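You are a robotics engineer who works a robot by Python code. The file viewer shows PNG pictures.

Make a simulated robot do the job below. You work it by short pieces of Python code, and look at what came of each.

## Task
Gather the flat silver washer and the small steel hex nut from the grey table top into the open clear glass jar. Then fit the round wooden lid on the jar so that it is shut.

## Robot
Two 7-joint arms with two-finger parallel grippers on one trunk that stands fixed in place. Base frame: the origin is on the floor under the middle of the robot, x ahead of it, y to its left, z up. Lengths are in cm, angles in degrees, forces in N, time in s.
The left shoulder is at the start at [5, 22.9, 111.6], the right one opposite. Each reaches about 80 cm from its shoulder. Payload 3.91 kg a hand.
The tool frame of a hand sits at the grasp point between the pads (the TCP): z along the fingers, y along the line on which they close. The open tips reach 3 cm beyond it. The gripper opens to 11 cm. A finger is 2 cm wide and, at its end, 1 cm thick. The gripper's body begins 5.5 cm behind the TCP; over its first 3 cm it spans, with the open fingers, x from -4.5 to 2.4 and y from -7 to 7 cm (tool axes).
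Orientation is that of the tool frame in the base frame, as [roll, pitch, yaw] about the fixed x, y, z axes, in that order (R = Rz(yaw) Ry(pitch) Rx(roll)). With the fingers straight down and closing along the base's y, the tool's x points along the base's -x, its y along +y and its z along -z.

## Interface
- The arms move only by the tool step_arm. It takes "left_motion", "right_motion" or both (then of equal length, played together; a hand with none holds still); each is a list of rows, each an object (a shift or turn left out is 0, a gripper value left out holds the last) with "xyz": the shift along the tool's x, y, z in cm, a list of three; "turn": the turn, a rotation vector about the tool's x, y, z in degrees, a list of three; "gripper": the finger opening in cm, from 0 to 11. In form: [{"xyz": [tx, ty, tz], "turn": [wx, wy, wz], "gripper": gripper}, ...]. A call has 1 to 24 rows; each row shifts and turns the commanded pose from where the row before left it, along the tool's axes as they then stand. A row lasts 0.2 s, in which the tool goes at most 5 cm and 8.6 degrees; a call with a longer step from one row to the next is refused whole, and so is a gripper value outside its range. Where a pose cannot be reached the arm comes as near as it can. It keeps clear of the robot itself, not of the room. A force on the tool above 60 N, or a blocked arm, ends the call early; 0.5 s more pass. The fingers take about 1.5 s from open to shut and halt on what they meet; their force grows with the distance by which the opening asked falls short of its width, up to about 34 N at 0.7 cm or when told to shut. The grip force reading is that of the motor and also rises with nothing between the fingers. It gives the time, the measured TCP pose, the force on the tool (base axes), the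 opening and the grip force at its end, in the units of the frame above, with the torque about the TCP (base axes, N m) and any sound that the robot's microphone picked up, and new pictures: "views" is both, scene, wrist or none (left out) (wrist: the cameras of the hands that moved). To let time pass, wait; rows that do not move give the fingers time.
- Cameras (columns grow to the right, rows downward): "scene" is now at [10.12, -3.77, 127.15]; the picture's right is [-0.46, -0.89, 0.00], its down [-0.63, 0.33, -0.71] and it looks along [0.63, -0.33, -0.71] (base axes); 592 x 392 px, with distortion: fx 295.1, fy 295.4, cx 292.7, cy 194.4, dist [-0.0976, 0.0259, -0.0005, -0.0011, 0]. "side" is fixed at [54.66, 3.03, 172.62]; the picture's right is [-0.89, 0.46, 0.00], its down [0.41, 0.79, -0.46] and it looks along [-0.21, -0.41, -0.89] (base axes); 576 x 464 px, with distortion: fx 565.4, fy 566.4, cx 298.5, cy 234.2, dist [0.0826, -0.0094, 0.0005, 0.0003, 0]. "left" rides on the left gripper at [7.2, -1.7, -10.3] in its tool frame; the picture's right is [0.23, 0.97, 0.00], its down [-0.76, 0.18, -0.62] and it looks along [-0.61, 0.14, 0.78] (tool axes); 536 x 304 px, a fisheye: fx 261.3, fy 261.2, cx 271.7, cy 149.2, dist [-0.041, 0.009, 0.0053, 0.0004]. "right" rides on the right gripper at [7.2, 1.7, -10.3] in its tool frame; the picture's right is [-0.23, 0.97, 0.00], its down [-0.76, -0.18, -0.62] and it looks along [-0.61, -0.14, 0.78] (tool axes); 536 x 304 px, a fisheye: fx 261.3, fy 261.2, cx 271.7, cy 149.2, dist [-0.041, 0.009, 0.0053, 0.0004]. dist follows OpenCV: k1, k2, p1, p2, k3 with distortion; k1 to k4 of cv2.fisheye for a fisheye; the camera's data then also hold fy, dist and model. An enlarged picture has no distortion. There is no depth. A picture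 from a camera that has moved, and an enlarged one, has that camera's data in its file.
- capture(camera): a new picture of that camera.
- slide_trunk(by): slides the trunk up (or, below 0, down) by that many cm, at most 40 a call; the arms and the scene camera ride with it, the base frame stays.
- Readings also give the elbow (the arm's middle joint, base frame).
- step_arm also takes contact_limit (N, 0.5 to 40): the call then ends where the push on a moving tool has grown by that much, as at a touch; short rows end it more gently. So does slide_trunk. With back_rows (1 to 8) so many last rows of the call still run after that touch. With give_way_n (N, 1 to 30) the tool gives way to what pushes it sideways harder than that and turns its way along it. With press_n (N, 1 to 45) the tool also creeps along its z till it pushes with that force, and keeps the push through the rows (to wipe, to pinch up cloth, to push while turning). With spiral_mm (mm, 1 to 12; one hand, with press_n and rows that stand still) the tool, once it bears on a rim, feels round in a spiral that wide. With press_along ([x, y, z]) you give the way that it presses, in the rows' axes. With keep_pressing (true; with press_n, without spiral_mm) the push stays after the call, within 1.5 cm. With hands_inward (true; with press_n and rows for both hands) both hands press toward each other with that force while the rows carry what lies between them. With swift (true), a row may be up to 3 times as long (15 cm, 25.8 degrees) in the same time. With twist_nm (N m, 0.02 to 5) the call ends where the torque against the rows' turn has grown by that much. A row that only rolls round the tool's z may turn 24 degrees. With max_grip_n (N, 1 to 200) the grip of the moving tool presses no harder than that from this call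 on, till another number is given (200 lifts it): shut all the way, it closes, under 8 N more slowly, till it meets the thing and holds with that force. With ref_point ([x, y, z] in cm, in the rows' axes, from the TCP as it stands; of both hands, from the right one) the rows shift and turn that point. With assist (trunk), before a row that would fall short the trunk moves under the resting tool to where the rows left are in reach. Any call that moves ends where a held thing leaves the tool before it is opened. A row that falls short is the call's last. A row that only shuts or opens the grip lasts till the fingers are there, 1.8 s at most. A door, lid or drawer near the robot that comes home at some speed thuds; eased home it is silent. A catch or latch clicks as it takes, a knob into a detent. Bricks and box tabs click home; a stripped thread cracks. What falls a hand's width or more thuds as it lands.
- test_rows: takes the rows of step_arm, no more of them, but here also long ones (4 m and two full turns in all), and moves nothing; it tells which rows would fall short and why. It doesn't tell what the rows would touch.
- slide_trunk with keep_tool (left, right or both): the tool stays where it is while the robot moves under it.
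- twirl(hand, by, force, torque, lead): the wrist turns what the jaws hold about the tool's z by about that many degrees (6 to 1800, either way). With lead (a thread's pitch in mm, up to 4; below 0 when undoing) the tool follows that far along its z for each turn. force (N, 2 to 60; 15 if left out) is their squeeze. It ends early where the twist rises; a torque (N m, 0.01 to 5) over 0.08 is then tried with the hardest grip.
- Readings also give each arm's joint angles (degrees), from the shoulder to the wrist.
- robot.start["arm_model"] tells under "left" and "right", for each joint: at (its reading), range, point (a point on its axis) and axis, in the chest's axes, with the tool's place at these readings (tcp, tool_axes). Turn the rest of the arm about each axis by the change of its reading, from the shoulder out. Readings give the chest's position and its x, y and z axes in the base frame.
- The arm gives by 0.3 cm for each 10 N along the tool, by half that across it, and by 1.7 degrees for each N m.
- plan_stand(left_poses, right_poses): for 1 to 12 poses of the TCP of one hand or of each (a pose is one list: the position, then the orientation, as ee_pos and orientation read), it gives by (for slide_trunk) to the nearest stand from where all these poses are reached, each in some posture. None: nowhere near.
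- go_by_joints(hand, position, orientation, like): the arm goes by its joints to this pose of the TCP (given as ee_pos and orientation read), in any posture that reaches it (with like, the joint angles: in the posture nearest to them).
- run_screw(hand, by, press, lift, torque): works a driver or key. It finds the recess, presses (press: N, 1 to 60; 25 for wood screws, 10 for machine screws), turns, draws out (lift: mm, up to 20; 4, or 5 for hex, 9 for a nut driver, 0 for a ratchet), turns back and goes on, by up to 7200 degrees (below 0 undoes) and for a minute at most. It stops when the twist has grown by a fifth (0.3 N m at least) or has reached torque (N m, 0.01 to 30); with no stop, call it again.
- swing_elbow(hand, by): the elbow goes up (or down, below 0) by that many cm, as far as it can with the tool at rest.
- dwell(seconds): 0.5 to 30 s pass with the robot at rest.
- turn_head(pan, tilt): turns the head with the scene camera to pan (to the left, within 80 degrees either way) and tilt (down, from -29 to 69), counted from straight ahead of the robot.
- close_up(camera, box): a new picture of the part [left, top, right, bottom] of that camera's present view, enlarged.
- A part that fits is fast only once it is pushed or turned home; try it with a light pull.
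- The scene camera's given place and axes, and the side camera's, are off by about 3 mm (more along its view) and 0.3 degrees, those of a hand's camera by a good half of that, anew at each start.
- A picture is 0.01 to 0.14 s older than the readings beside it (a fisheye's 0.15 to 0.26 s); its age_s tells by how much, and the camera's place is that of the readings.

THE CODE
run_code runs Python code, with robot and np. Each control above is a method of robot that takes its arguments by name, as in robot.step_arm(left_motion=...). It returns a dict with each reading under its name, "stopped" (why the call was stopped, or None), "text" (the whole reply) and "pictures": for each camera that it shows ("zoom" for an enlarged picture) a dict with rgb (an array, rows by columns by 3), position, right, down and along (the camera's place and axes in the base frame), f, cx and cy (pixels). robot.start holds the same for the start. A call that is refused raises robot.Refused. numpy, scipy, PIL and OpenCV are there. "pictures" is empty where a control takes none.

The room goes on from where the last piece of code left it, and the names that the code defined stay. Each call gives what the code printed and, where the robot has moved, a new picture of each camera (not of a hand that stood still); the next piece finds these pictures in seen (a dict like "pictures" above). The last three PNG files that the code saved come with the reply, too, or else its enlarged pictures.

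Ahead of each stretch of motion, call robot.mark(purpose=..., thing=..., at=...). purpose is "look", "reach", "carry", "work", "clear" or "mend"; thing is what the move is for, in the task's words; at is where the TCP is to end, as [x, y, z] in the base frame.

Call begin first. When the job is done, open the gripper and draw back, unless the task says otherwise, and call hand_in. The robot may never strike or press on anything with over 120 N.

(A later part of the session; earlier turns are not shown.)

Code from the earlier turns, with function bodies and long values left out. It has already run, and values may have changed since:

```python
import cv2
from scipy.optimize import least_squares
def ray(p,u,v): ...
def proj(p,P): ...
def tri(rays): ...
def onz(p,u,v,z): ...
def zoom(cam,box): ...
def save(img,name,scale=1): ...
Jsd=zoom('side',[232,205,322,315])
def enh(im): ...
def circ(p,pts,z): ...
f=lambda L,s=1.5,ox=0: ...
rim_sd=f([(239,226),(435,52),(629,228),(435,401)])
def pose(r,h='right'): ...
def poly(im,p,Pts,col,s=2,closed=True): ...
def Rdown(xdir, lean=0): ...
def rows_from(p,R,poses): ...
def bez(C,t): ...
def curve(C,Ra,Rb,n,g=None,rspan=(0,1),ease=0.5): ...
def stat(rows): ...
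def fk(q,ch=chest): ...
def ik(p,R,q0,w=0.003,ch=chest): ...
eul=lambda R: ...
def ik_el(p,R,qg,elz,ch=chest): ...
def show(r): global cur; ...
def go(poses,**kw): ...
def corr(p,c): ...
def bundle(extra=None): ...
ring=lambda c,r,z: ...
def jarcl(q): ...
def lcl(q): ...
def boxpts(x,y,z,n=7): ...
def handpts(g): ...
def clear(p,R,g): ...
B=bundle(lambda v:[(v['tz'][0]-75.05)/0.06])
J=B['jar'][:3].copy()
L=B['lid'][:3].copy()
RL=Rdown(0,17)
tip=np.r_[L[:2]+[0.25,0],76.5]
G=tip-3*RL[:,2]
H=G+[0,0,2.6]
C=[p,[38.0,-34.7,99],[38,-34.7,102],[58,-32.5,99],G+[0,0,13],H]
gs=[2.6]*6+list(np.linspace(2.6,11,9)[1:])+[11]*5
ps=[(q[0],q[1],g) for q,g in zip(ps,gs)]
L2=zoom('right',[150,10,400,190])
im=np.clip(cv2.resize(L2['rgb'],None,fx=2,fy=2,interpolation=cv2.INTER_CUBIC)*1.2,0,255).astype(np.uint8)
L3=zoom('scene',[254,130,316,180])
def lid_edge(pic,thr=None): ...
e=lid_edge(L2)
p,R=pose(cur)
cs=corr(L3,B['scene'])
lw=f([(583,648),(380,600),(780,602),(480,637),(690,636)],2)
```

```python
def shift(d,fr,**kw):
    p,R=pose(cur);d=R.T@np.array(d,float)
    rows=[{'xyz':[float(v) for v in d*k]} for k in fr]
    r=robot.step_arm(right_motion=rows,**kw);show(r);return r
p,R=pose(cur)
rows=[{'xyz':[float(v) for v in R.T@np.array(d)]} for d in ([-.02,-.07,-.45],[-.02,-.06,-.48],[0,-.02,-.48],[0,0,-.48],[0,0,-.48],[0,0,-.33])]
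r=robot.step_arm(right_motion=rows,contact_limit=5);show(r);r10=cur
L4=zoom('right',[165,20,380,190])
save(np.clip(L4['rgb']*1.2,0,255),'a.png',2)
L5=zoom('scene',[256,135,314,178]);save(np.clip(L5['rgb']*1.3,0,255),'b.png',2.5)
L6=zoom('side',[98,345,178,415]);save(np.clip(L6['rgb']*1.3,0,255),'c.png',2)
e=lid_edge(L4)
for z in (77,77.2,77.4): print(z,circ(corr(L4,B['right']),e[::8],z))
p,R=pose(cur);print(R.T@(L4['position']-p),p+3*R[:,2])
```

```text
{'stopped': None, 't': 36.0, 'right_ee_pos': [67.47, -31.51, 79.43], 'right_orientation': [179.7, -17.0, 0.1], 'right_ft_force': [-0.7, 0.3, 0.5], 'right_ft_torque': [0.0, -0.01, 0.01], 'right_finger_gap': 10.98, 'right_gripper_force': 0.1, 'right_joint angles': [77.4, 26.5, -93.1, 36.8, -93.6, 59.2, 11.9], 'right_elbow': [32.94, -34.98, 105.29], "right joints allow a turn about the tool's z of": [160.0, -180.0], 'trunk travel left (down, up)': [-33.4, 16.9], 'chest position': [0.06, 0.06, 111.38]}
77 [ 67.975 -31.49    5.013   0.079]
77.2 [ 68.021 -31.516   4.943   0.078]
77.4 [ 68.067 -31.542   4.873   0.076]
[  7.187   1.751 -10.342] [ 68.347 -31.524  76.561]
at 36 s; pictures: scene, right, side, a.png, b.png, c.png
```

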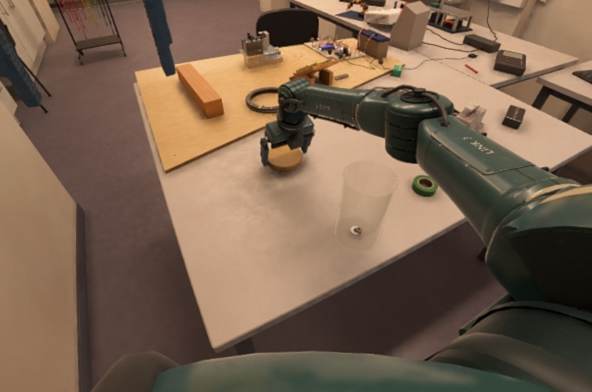

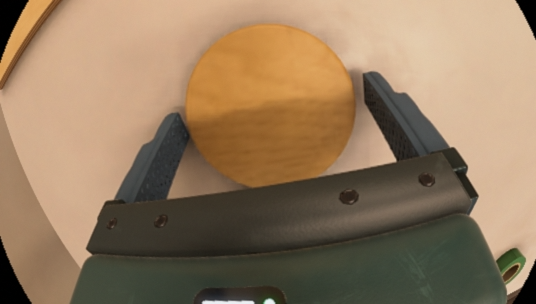

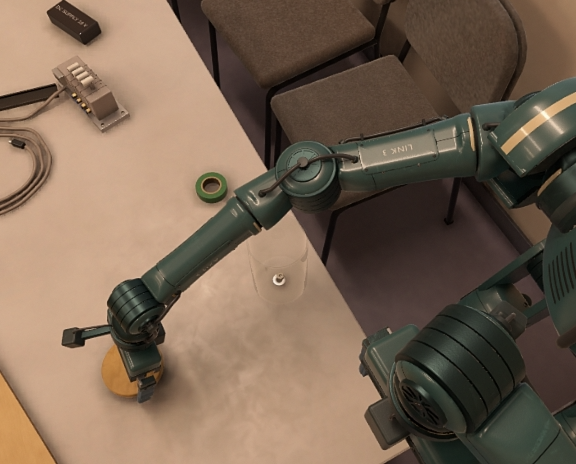

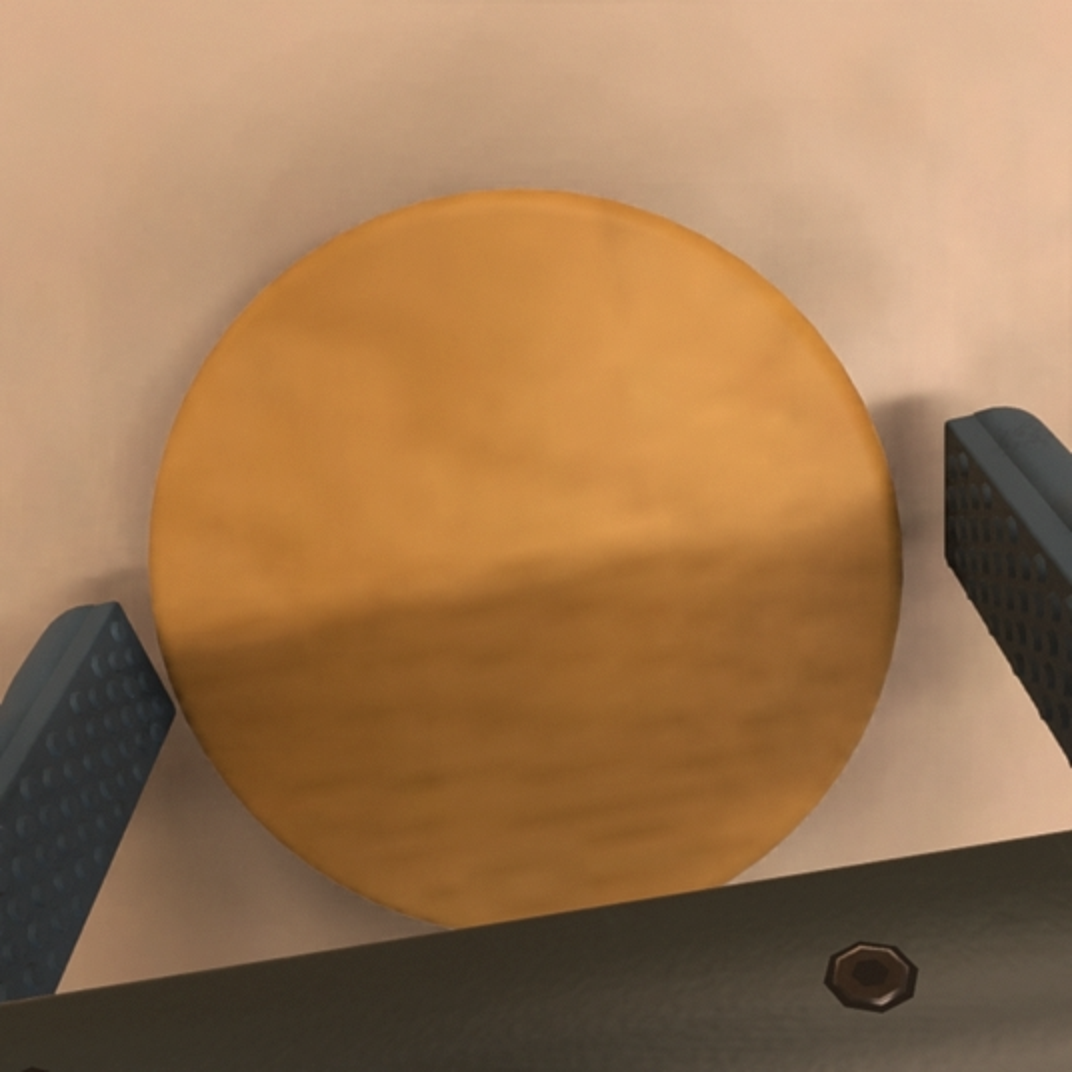

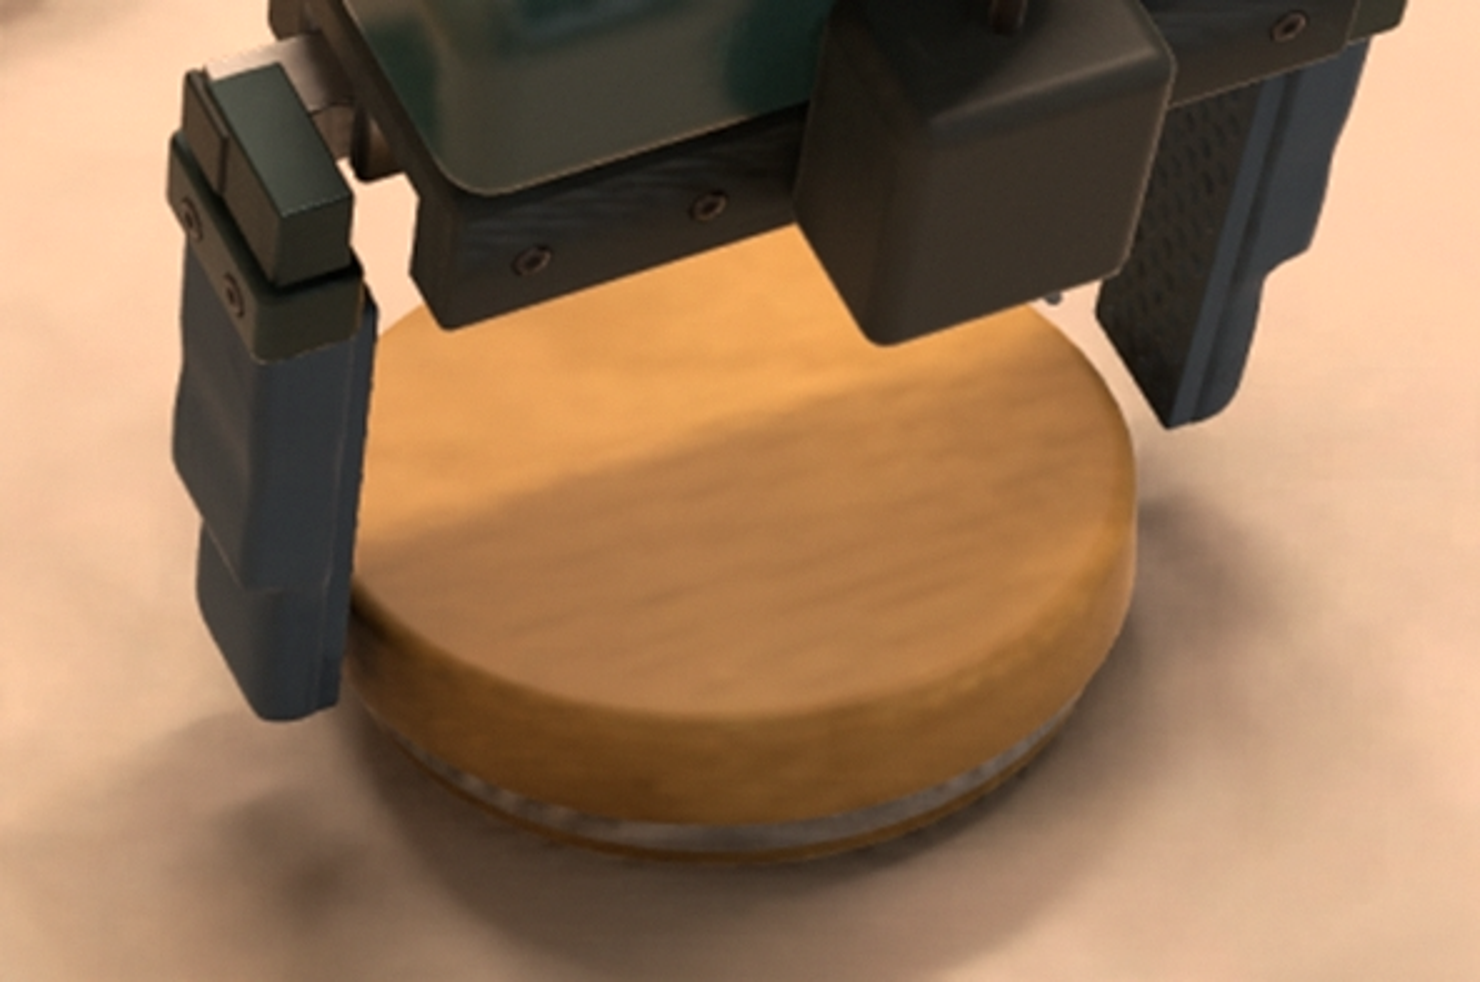

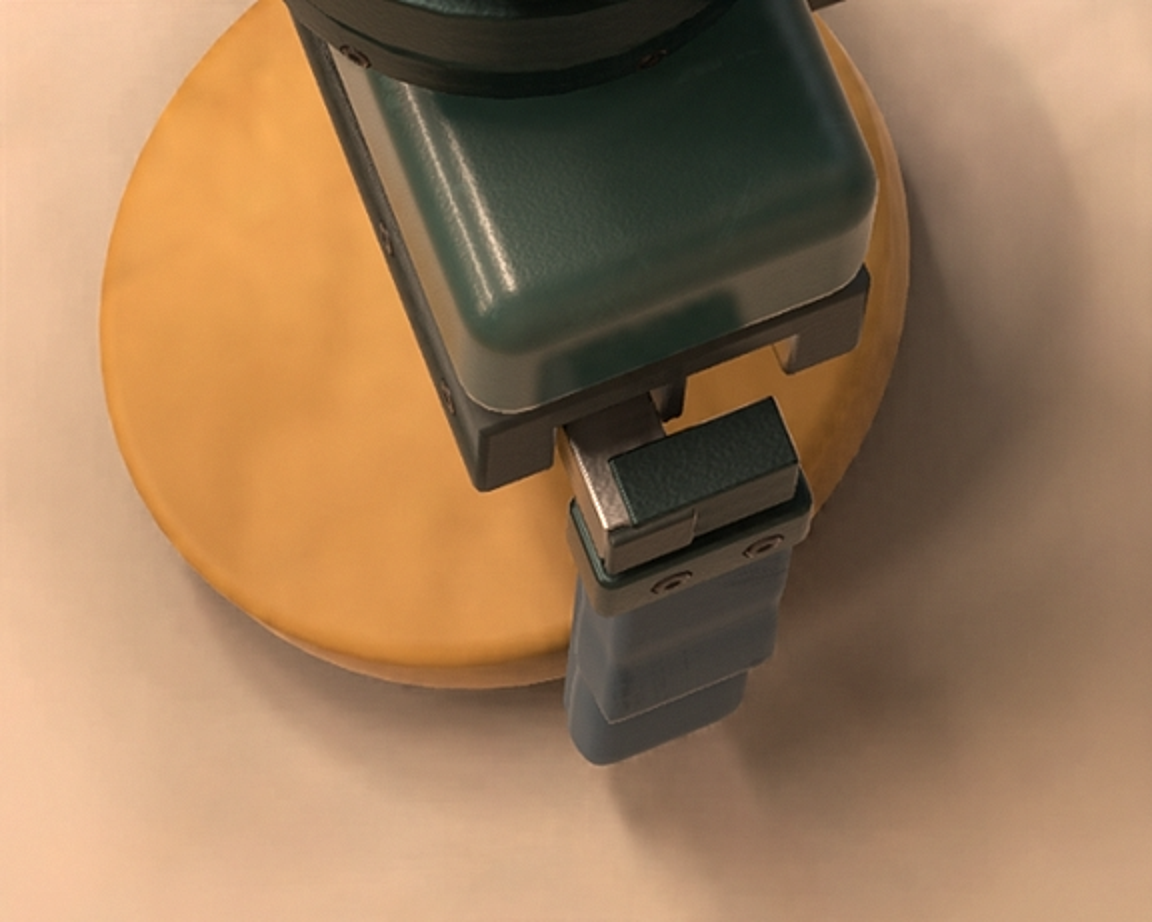

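```python
rows=[{'xyz':[float(v) for v in R.T@np.array([-0.05,0,-0.18])],'gripper':10.6},{'gripper':0}]
r=robot.step_arm(right_motion=rows,max_grip_n=200);show(r);r11=cur
L7=zoom('right',[165,20,380,190])
save(np.clip(L7['rgb']*1.2,0,255),'a.png',2)
L8=zoom('scene',[256,135,314,178]);save(np.clip(L8['rgb']*1.3,0,255),'b.png',2.5)
e=lid_edge(L7);e=e[e[:,1]<430]
for z in (77,77.2,77.4): print(z,circ(corr(L7,B['right']),e[::8],z))
p,R=pose(cur);print(R.T@(L7['position']-p),p+3*R[:,2])
```

```text
{'stopped': None, 't': 37.2, 'right_ee_pos': [67.39, -31.62, 79.1], 'right_orientation': [179.7, -17.0, 0.1], 'right_ft_force': [0.2, 0.6, 0.4], 'right_ft_torque': [-0.04, 0.01, -0.01], 'right_finger_gap': 9.85, 'right_gripper_force': 33.9, 'right_joint angles': [77.2, 26.5, -93.1, 36.9, -93.6, 59.0, 12.0], 'right_elbow': [32.96, -34.96, 105.16], "right joints allow a turn about the tool's z of": [160.0, -180.0], 'trunk travel left (down, up)': [-33.4, 16.9], 'chest position': [0.06, 0.07, 111.38]}
77 [ 67.983 -31.644   5.092   0.049]
77.2 [ 68.029 -31.669   5.021   0.048]
77.4 [ 68.076 -31.694   4.95    0.047]
[  7.35    1.722 -10.533] [ 68.267 -31.634  76.231]
at 37 s; pictures: scene, right, side, a.png, b.png
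```

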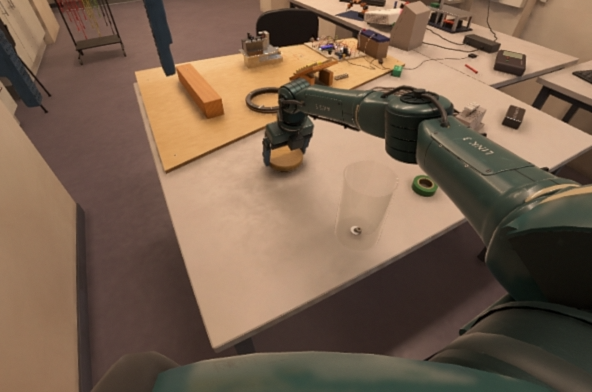

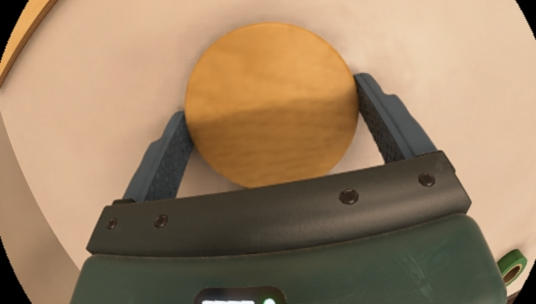

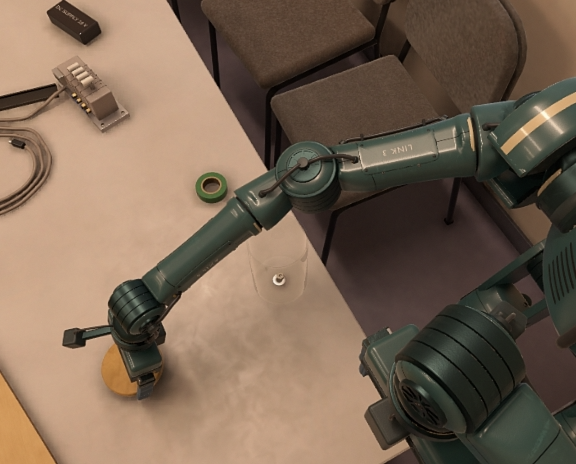

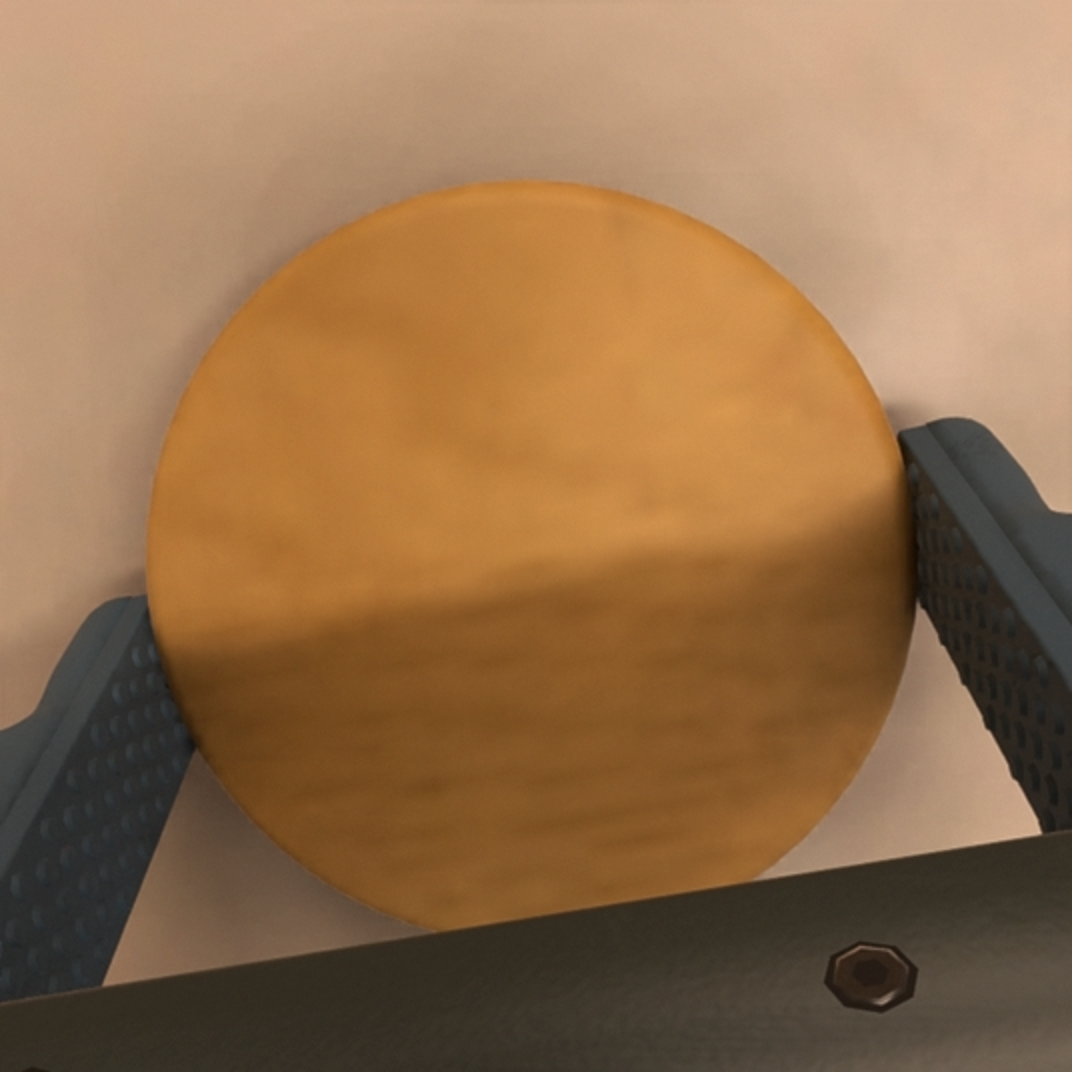

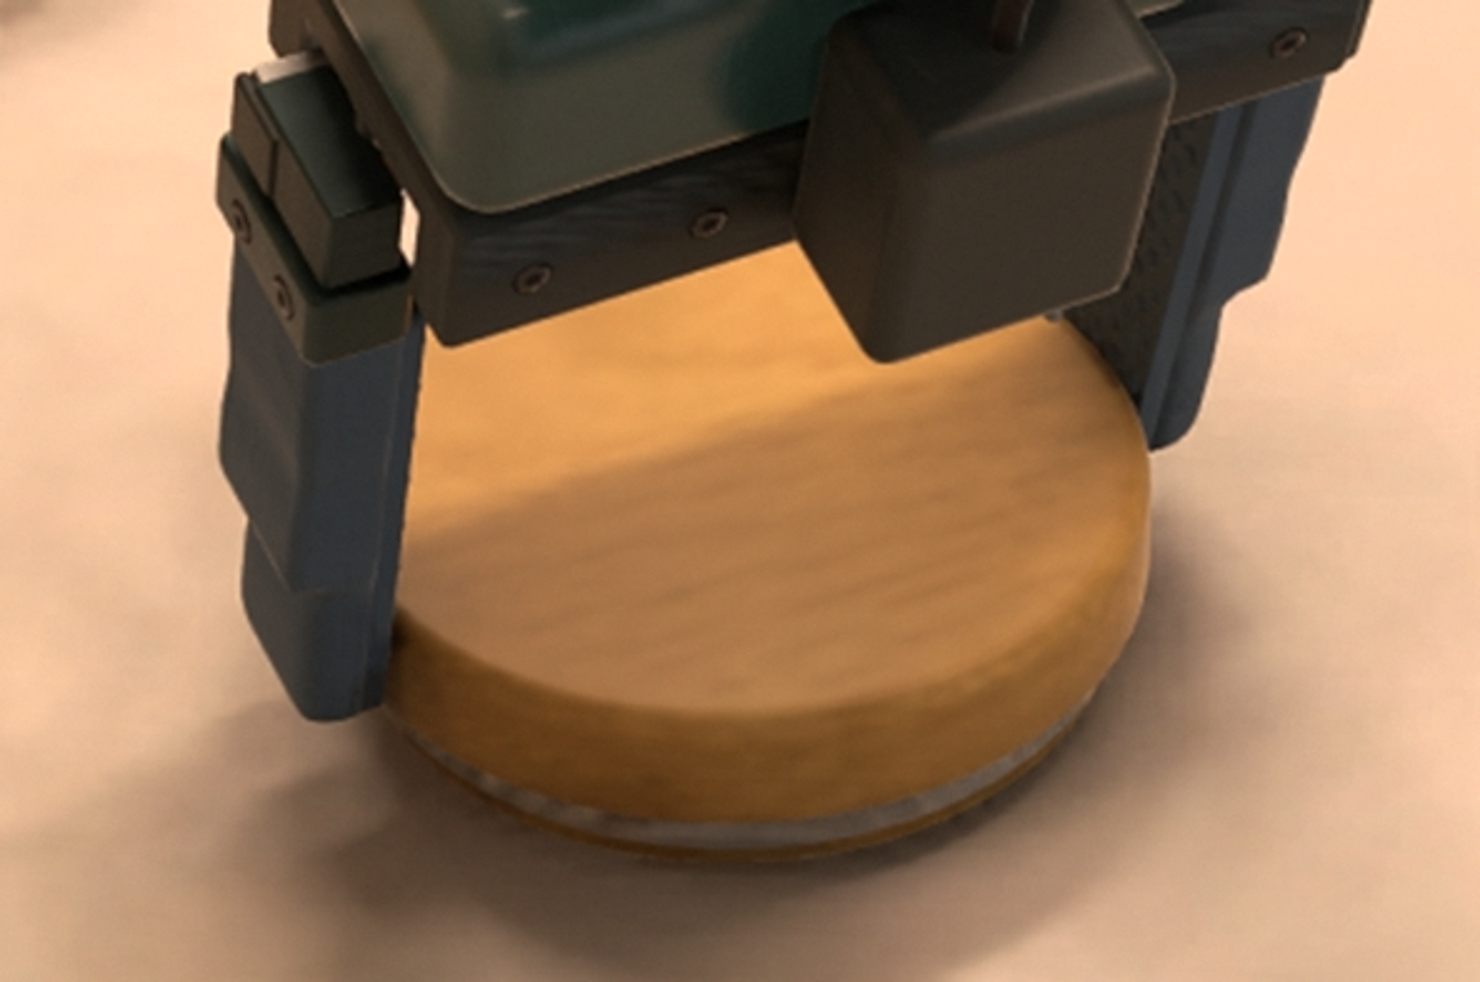

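```python
Jref=zoom('scene',[328,145,412,210])
p,R=pose(cur)
T=np.array([38.07,-34.6,96.3])
C=[p,p+[0,0,11],[58,-32.6,101],[39.5,-34.5,102],[38.07,-34.6,100],T]
ps=curve(C,R,R,16,ease=0.95)
for q in ps: print(q[0].round(1),round(np.hypot(max(0,np.linalg.norm(q[0][:2]+[.62,0]-J[:2])-10),max(0,q[0][2]-4.15-J[2])),1))
robot.mark(purpose='carry',thing='round wooden lid',at=[38.07,-34.6,95.3])
r=go(ps);r12=cur
K1=zoom('scene',[328,145,412,210]);K2=zoom('side',[232,205,322,315]);K3=zoom('right',[165,20,380,190])
save(np.clip(K1['rgb']*1.25,0,255),'a.png',2.5);save(np.clip(K2['rgb']*1.25,0,255),'b.png',2);save(np.clip(K3['rgb']*1.25,0,255),'c.png',2)
```

```text
[ 67.4 -31.6  79.7] 19.5
[ 67.3 -31.6  81.1] 19.3
[ 66.9 -31.7  83.2] 18.9
[ 66.  -31.8  85.7] 18.1
[ 64.5 -31.9  88.5] 16.5
[ 62.3 -32.1  91.2] 14.4
[ 59.5 -32.4  93.8] 11.6
[ 56.4 -32.8  95.9] 8.4
[ 52.9 -33.1  97.6] 5.3
[ 49.4 -33.5  98.9] 3.6
[ 45.9 -33.8  99.6] 4.1
[ 42.8 -34.1  99.8] 4.3
[ 40.2 -34.4  99.4] 3.9
[ 38.5 -34.6  98.2] 2.7
[ 38.1 -34.6  96.9] 1.4
[ 38.1 -34.6  96.3] 0.8
(16, np.float64(3.87), np.float64(0.0))
{'stopped': None, 't': 40.8, 'right_ee_pos': [37.83, -34.39, 96.5], 'right_orientation': [179.7, -17.0, 0.1], 'right_ft_force': [0.8, -0.1, -0.5], 'right_ft_torque': [-0.04, 0.02, -0.01], 'right_finger_gap': 9.85, 'right_gripper_force': 34.0, 'right_joint angles': [97.1, 85.6, -90.5, 129.1, -97.3, 82.5, 43.7], 'right_elbow': [9.46, -53.89, 111.94], "right joints allow a turn about the tool's z of": [120.0, -210.0], 'trunk travel left (down, up)': [-33.4, 16.9], 'chest position': [0.06, 0.06, 111.43]}
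at 41 s; pictures: scene, right, side, a.png, b.png, c.png
```

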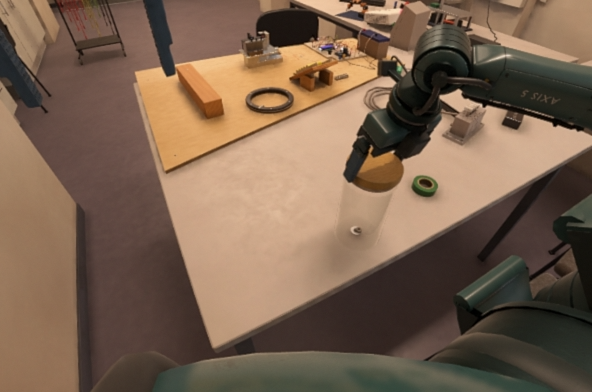

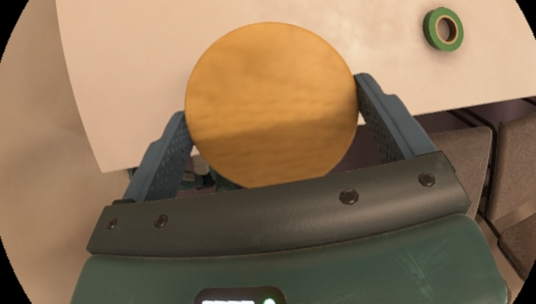

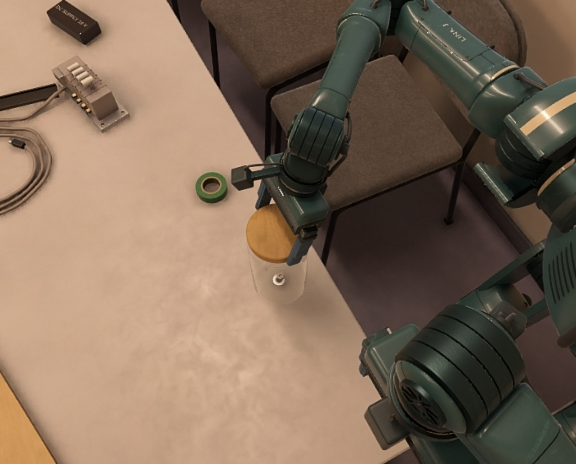

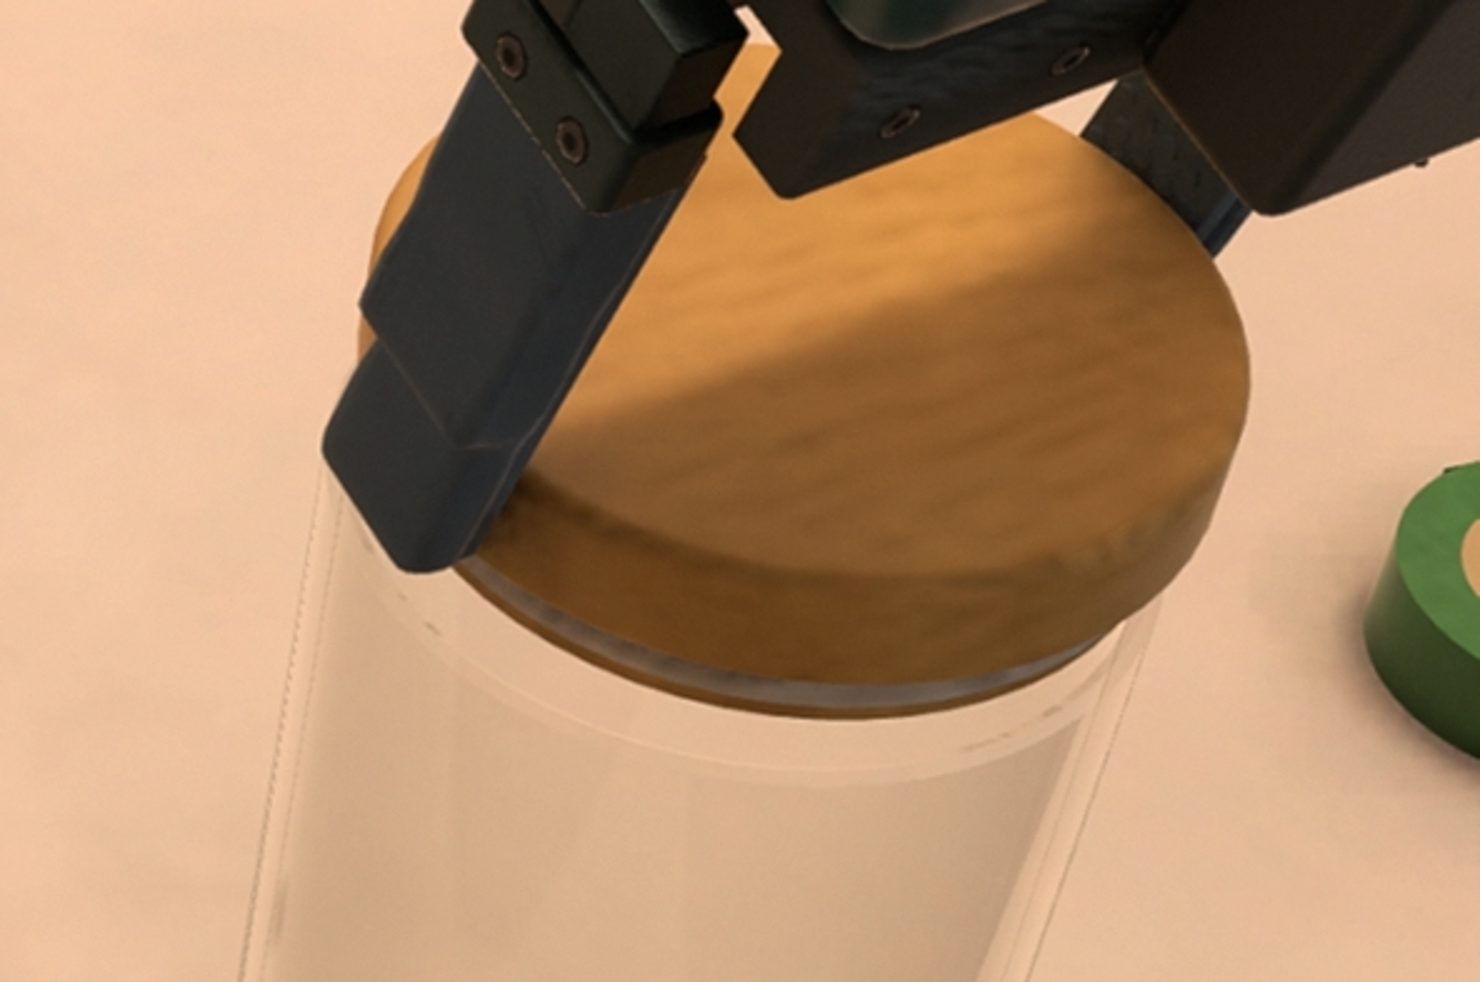

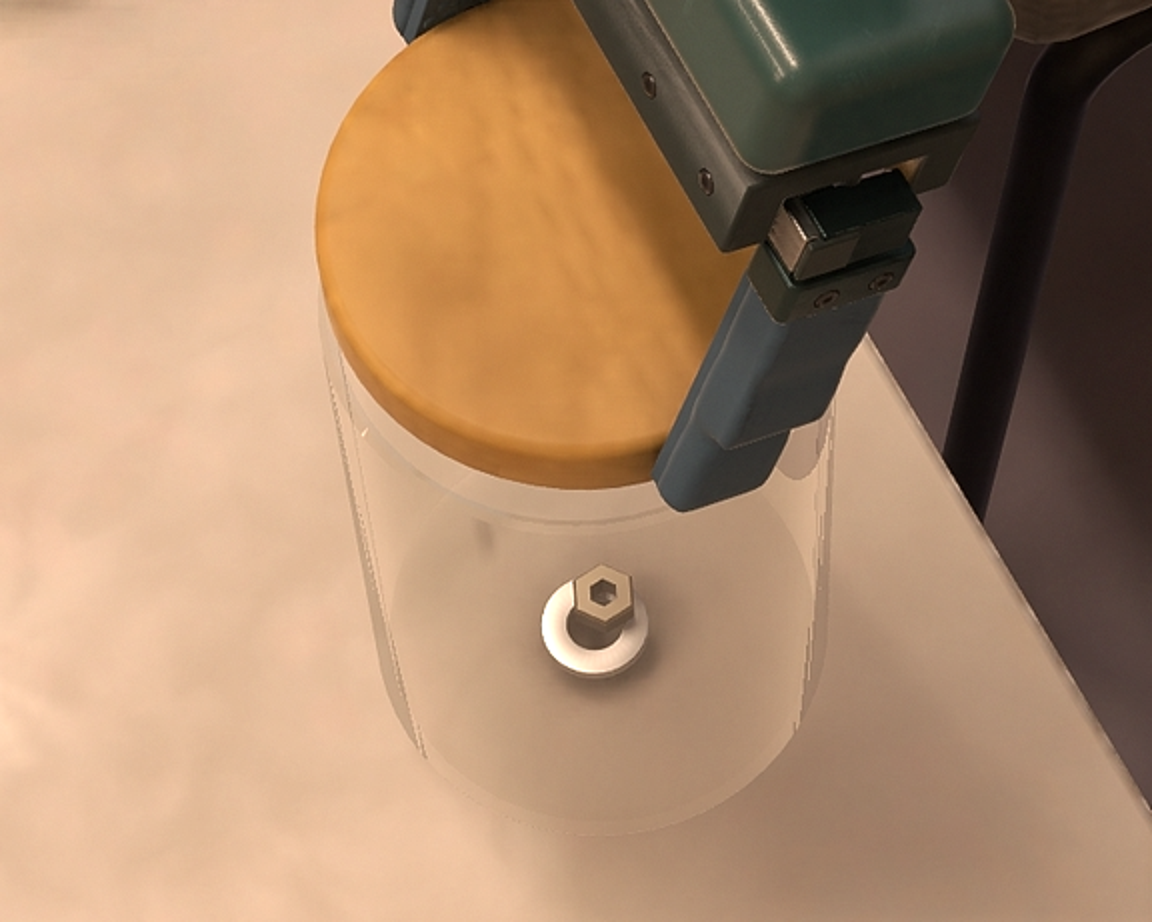

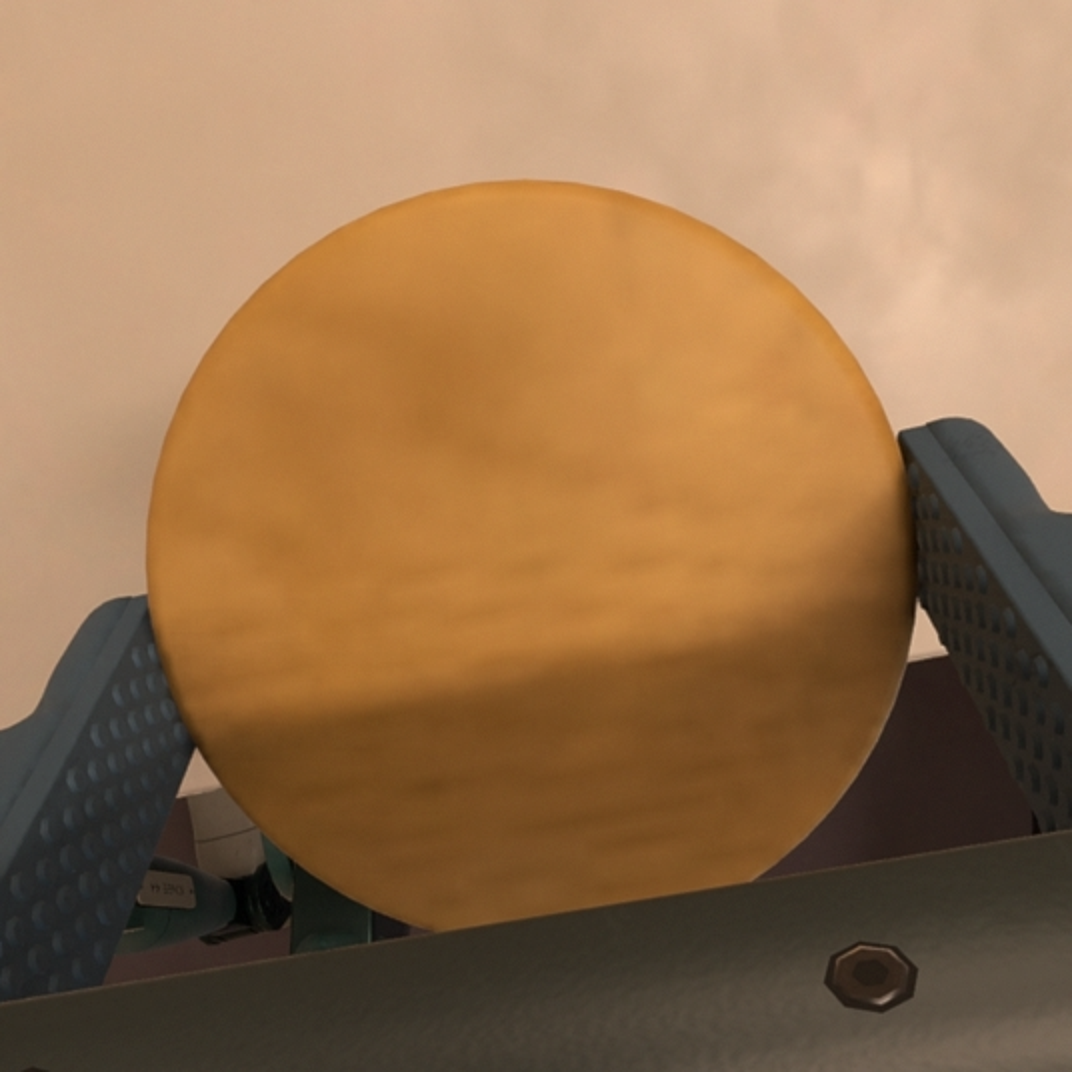

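```python
from scipy.ndimage import map_coordinates
def avg(cam,box,n=3):
    ps=[zoom(cam,box) for _ in range(n)];q=dict(ps[0]);q['rgb']=np.mean([a['rgb'].astype(float) for a in ps],0);return q
K1=avg('scene',[328,145,412,210]);K2=avg('side',[240,200,315,280])
def stretch(im,lo,hi):
    g=im.astype(float).mean(2);return np.dstack([np.clip((g-lo)/(hi-lo)*255,0,255)]*3)
def mix(im):
    g=im.astype(float).mean(2);m=(g>105)&((im[...,0]-im[...,2])/(im[...,0]+5.)<0.4)
    b=cv2.GaussianBlur(g*m,(0,0),8)/(cv2.GaussianBlur(m*1.,(0,0),8)+1e-6)
    return np.where(m[...,None],np.clip(150+(g-b)*12,0,255)[...,None],np.clip(im*1.8,0,255))
save(mix(K1['rgb']),'a.png',2.5);save(mix(K2['rgb']),'b.png',2.5);save(mix(Jref['rgb'].astype(float)),'c.png',2.5)
print(K1['position'],Jref['position'])
```

```text
[ 10.12  -3.78 126.93] [ 10.12  -3.77 126.87]
at 41 s; pictures: a.png, b.png, c.png
```

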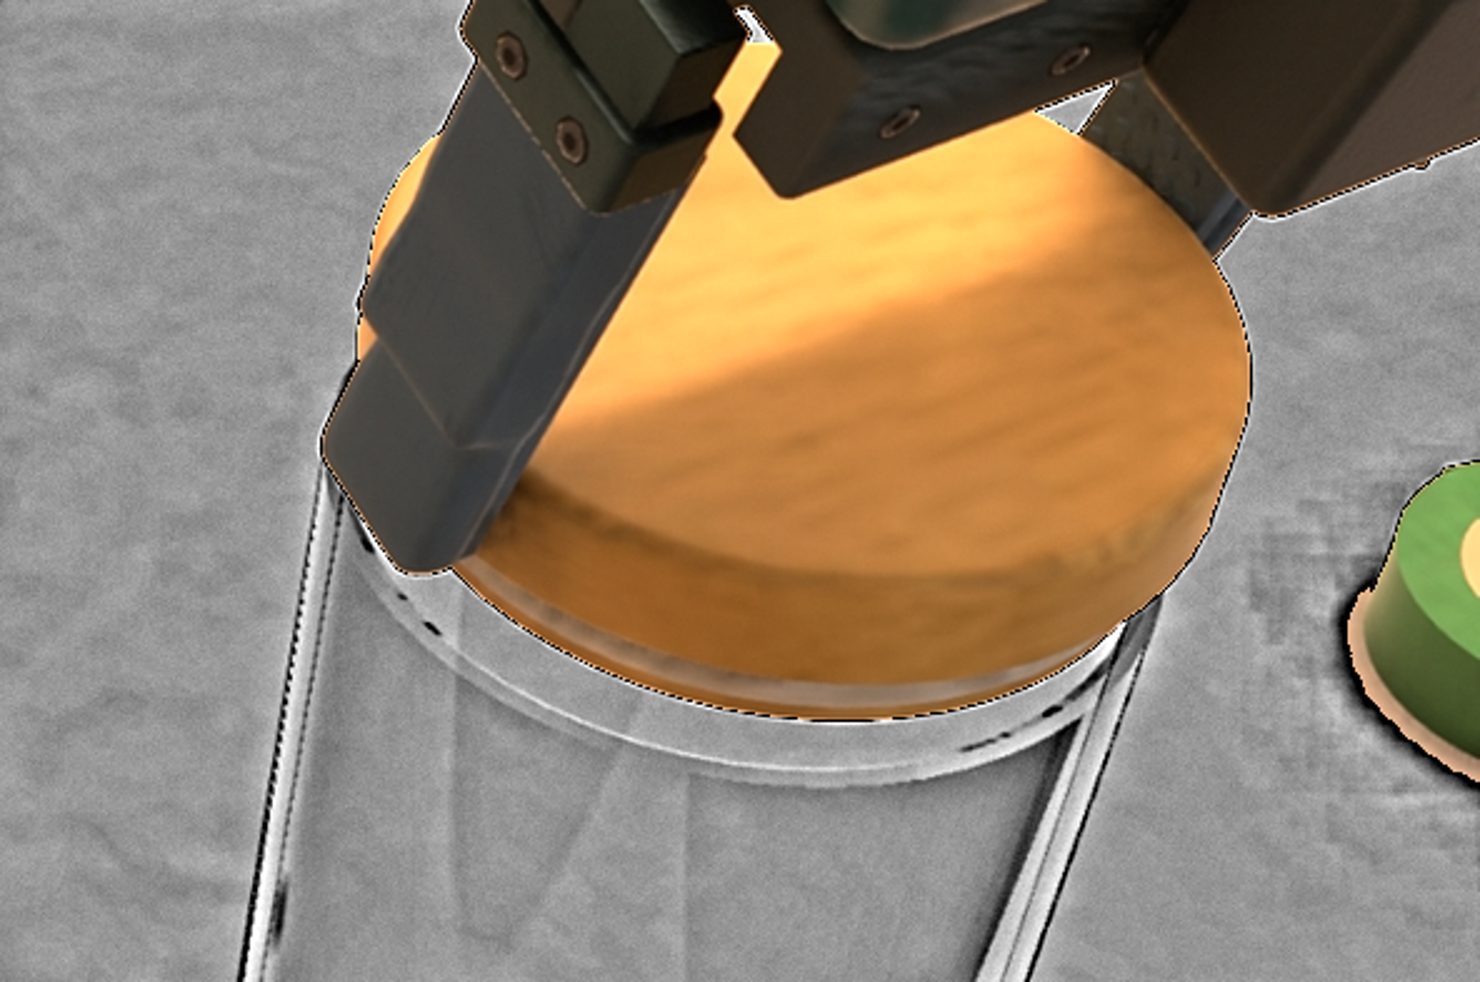

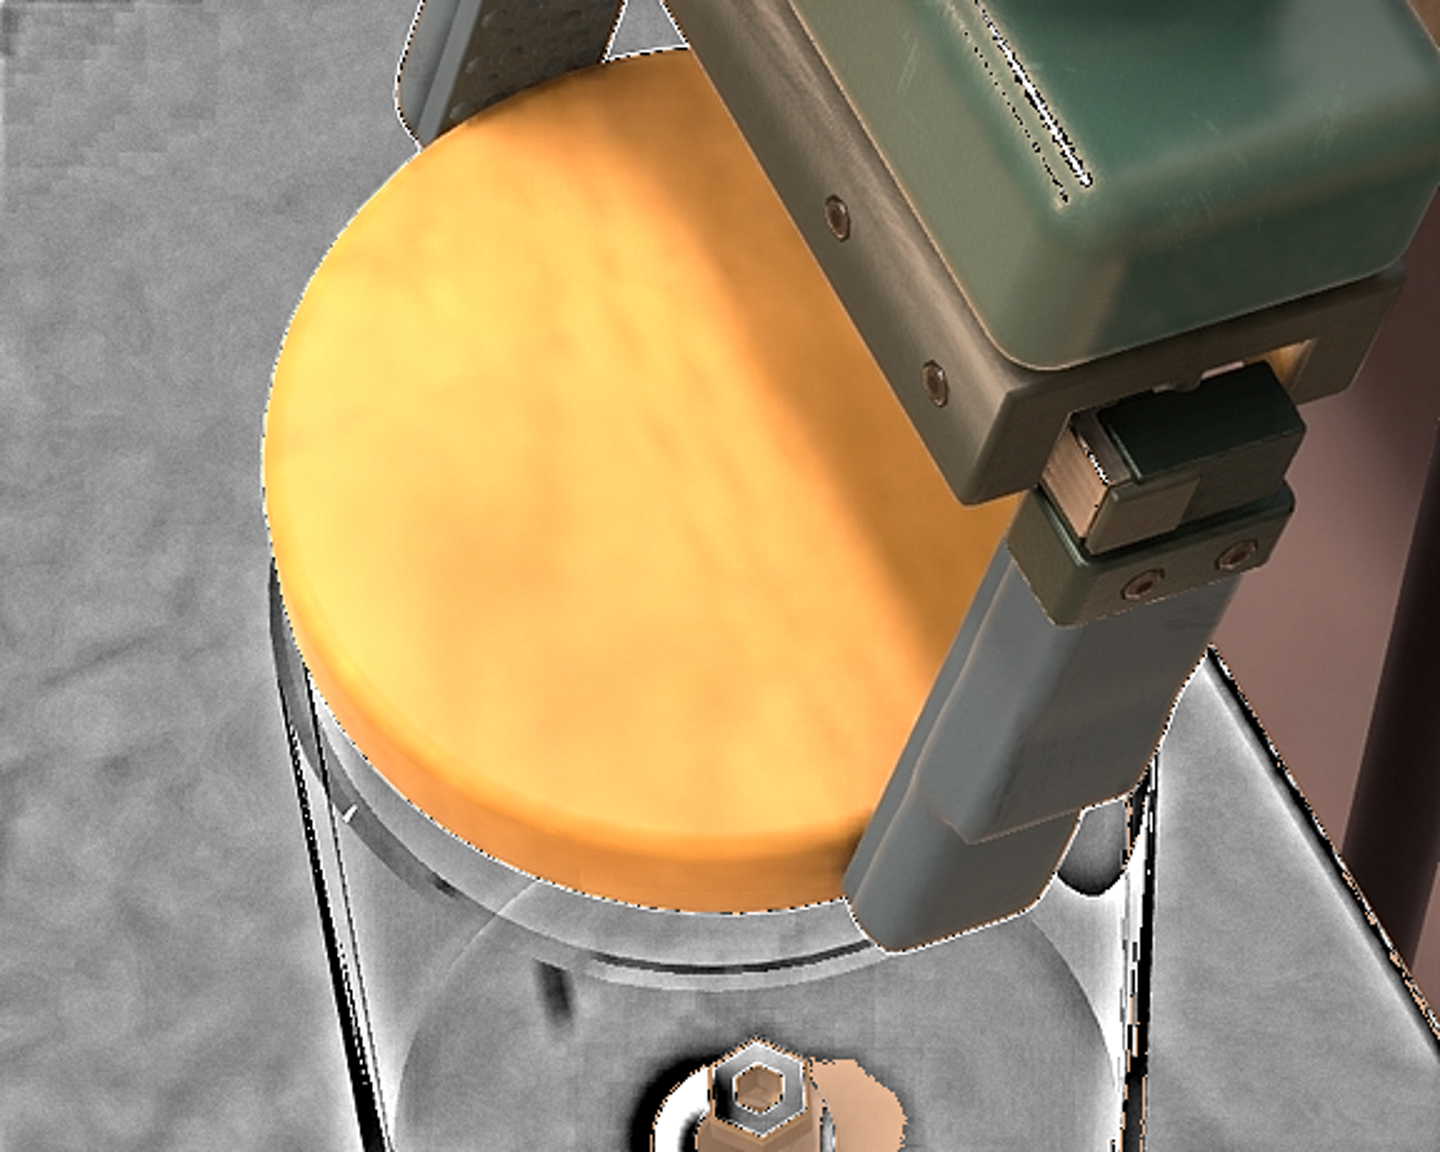

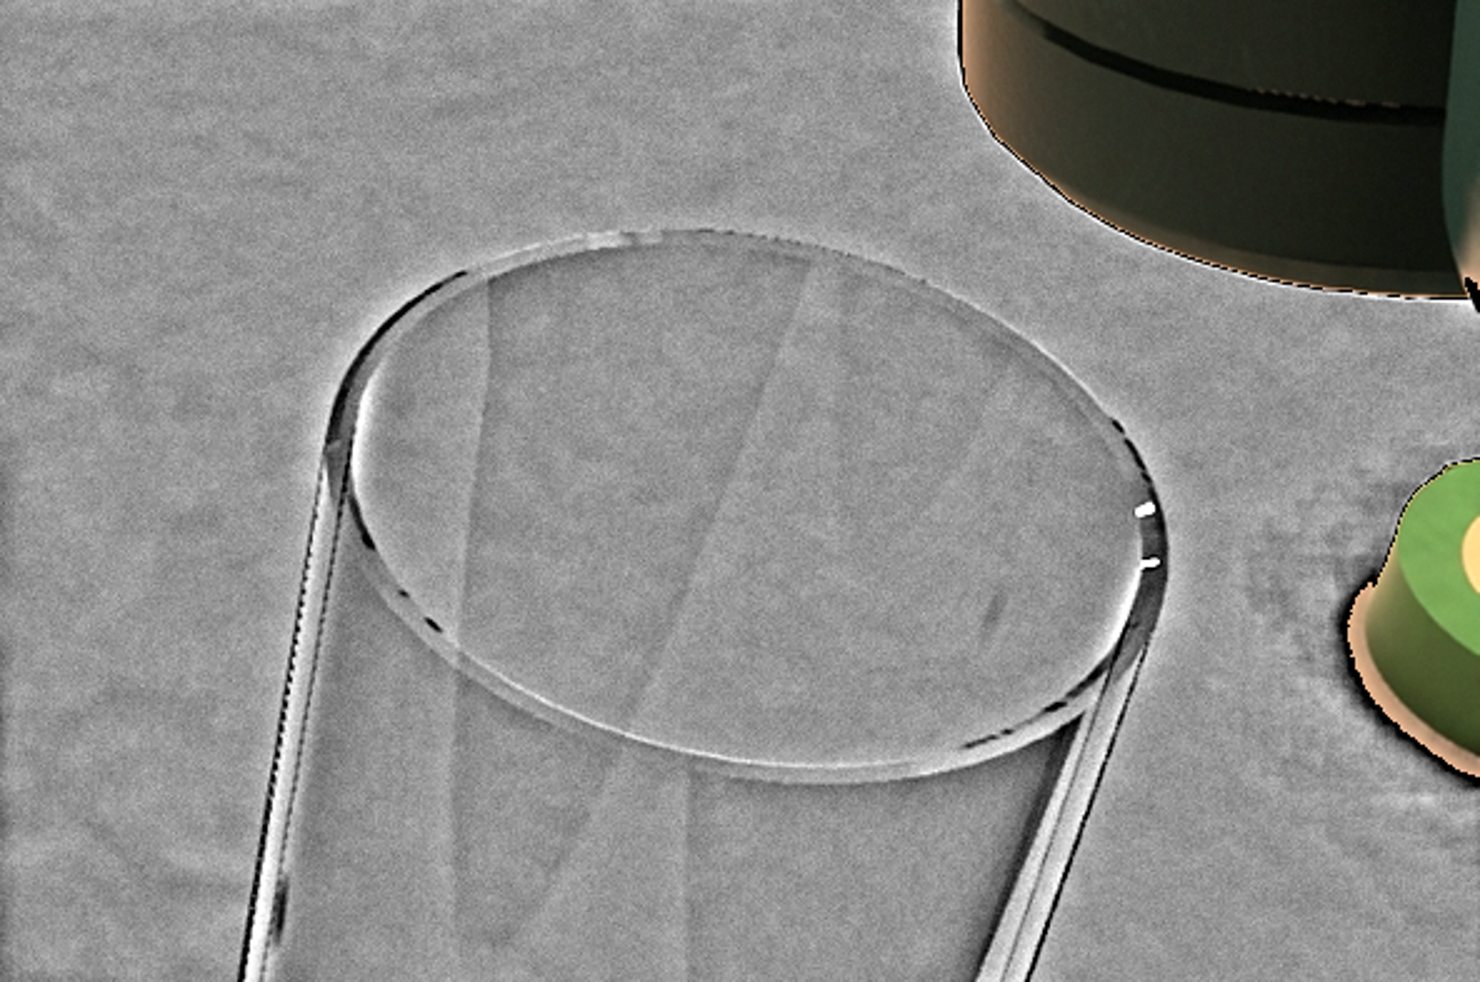

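```python
zr=91.37
cR=circ(corr(Jref,B['scene']),f([(325,455),(675,228),(1168,552),(825,784),(1083,714),(462,271),(1120,421)],2.5),zr)
cS=circ(corr(Jsd,B['side']),rim_sd,zr)
print(cR,cS,circ(corr(K2,B['side']),f([(270,600),(712,991),(344,823),(850,970),(585,975)],2.5),zr))
def anchored(pic,cam,c):
    q=corr(pic,B[cam]);q['position']=q['position']+np.r_[J[:2]-c[:2],0];return q
a1=anchored(K1,'scene',cR);a2=anchored(K2,'side',cS)
top1=f([(765,43),(1080,135),(1213,257),(1250,375),(438,134),(380,220)],2.5)
und1=f([(477,552),(600,622),(750,672),(880,685),(1030,665),(1123,621),(1188,562),(358,345)],2.5)
top2=f([(688,47),(603,63),(421,151),(311,282),(264,460)],2.5)
und2=f([(712,912),(845,897),(580,892),(480,849),(400,792),(325,703)],2.5)
plug1=f([(453,569),(600,667),(850,719),(1030,683),(720,706)],2.5)
def fit(x):
    c=x[:2];zu=x[2];Rl=x[3];th=x[4];out=[]
    for pic,pts,z,rr in((a1,top1,zu+th,Rl-0.04),(a1,und1,zu,Rl),(a2,top2,zu+th-0.05,Rl-0.02),(a2,und2,zu,Rl),(a1,plug1,zu-x[5],x[6])):
        out+=[np.linalg.norm(onz(pic,u,v,z)[:2]-c)-rr for u,v in pts]
    return out
s=least_squares(fit,[38.7,-34.6,93.2,4.98,1.3,0.9,4.5]);print(s.x,np.std(s.fun),'offset',s.x[:2]-J[:2],'gap',s.x[2]-zr)
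print(np.sqrt(np.diag(np.linalg.inv(s.jac.T@s.jac)))*0.02)
```

```text
[ 38.692 -34.514   5.007   0.013] [ 38.685 -34.57    4.971   0.003] [ 38.764 -34.542   4.924   0.011]
[ 38.473 -34.593  93.176   4.985   1.355   1.009   4.533] 0.020909262896923072 offset [-0.219 -0.03 ] gap 1.806283358556442
[0.009 0.011 0.022 0.009 0.025 0.056 0.05 ]
at 41 s; pictures: none, as the robot has not moved
```

```python
p,R=pose(cur)
ds=[[.14,.02,-.2],[.08,.01,-.25]]+[[0,0,-.15]]*10
rows=[{'xyz':[float(v) for v in R.T@np.array(d)]} for d in ds]
r=robot.step_arm(right_motion=rows,contact_limit=6);show(r);r13=cur
K4=avg('scene',[328,145,412,210]);K5=avg('side',[240,200,315,280])
save(mix(K4['rgb']),'a.png',2.5);save(mix(K5['rgb']),'b.png',2.5)
```

```text
{'stopped': "stopped in row 12 (right hand): the force on the tool changed by as much as was asked; the commanded pose now lies on the row's line, as far along as the tool got", 't': 44.0, 'right_ee_pos': [38.14, -34.53, 94.82], 'right_orientation': [179.7, -17.0, 0.1], 'right_ft_force': [-0.3, -0.4, 0.4], 'right_ft_torque': [-0.02, 0.01, -0.01], 'right_finger_gap': 9.85, 'right_gripper_force': 34.1, 'right_joint angles': [94.8, 85.4, -91.6, 128.8, -99.5, 80.1, 44.1], 'right_elbow': [9.38, -53.55, 111.85], "right joints allow a turn about the tool's z of": [120.0, -210.0], 'trunk travel left (down, up)': [-33.4, 16.9], 'chest position': [0.05, 0.07, 111.43], 'stopped in row 12 (right hand)': "the force on the tool changed by as much as was asked; the commanded pose now lies on the row's line, as far along as the tool got"}
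at 44 s; pictures: scene, right, side, a.png, b.png
```

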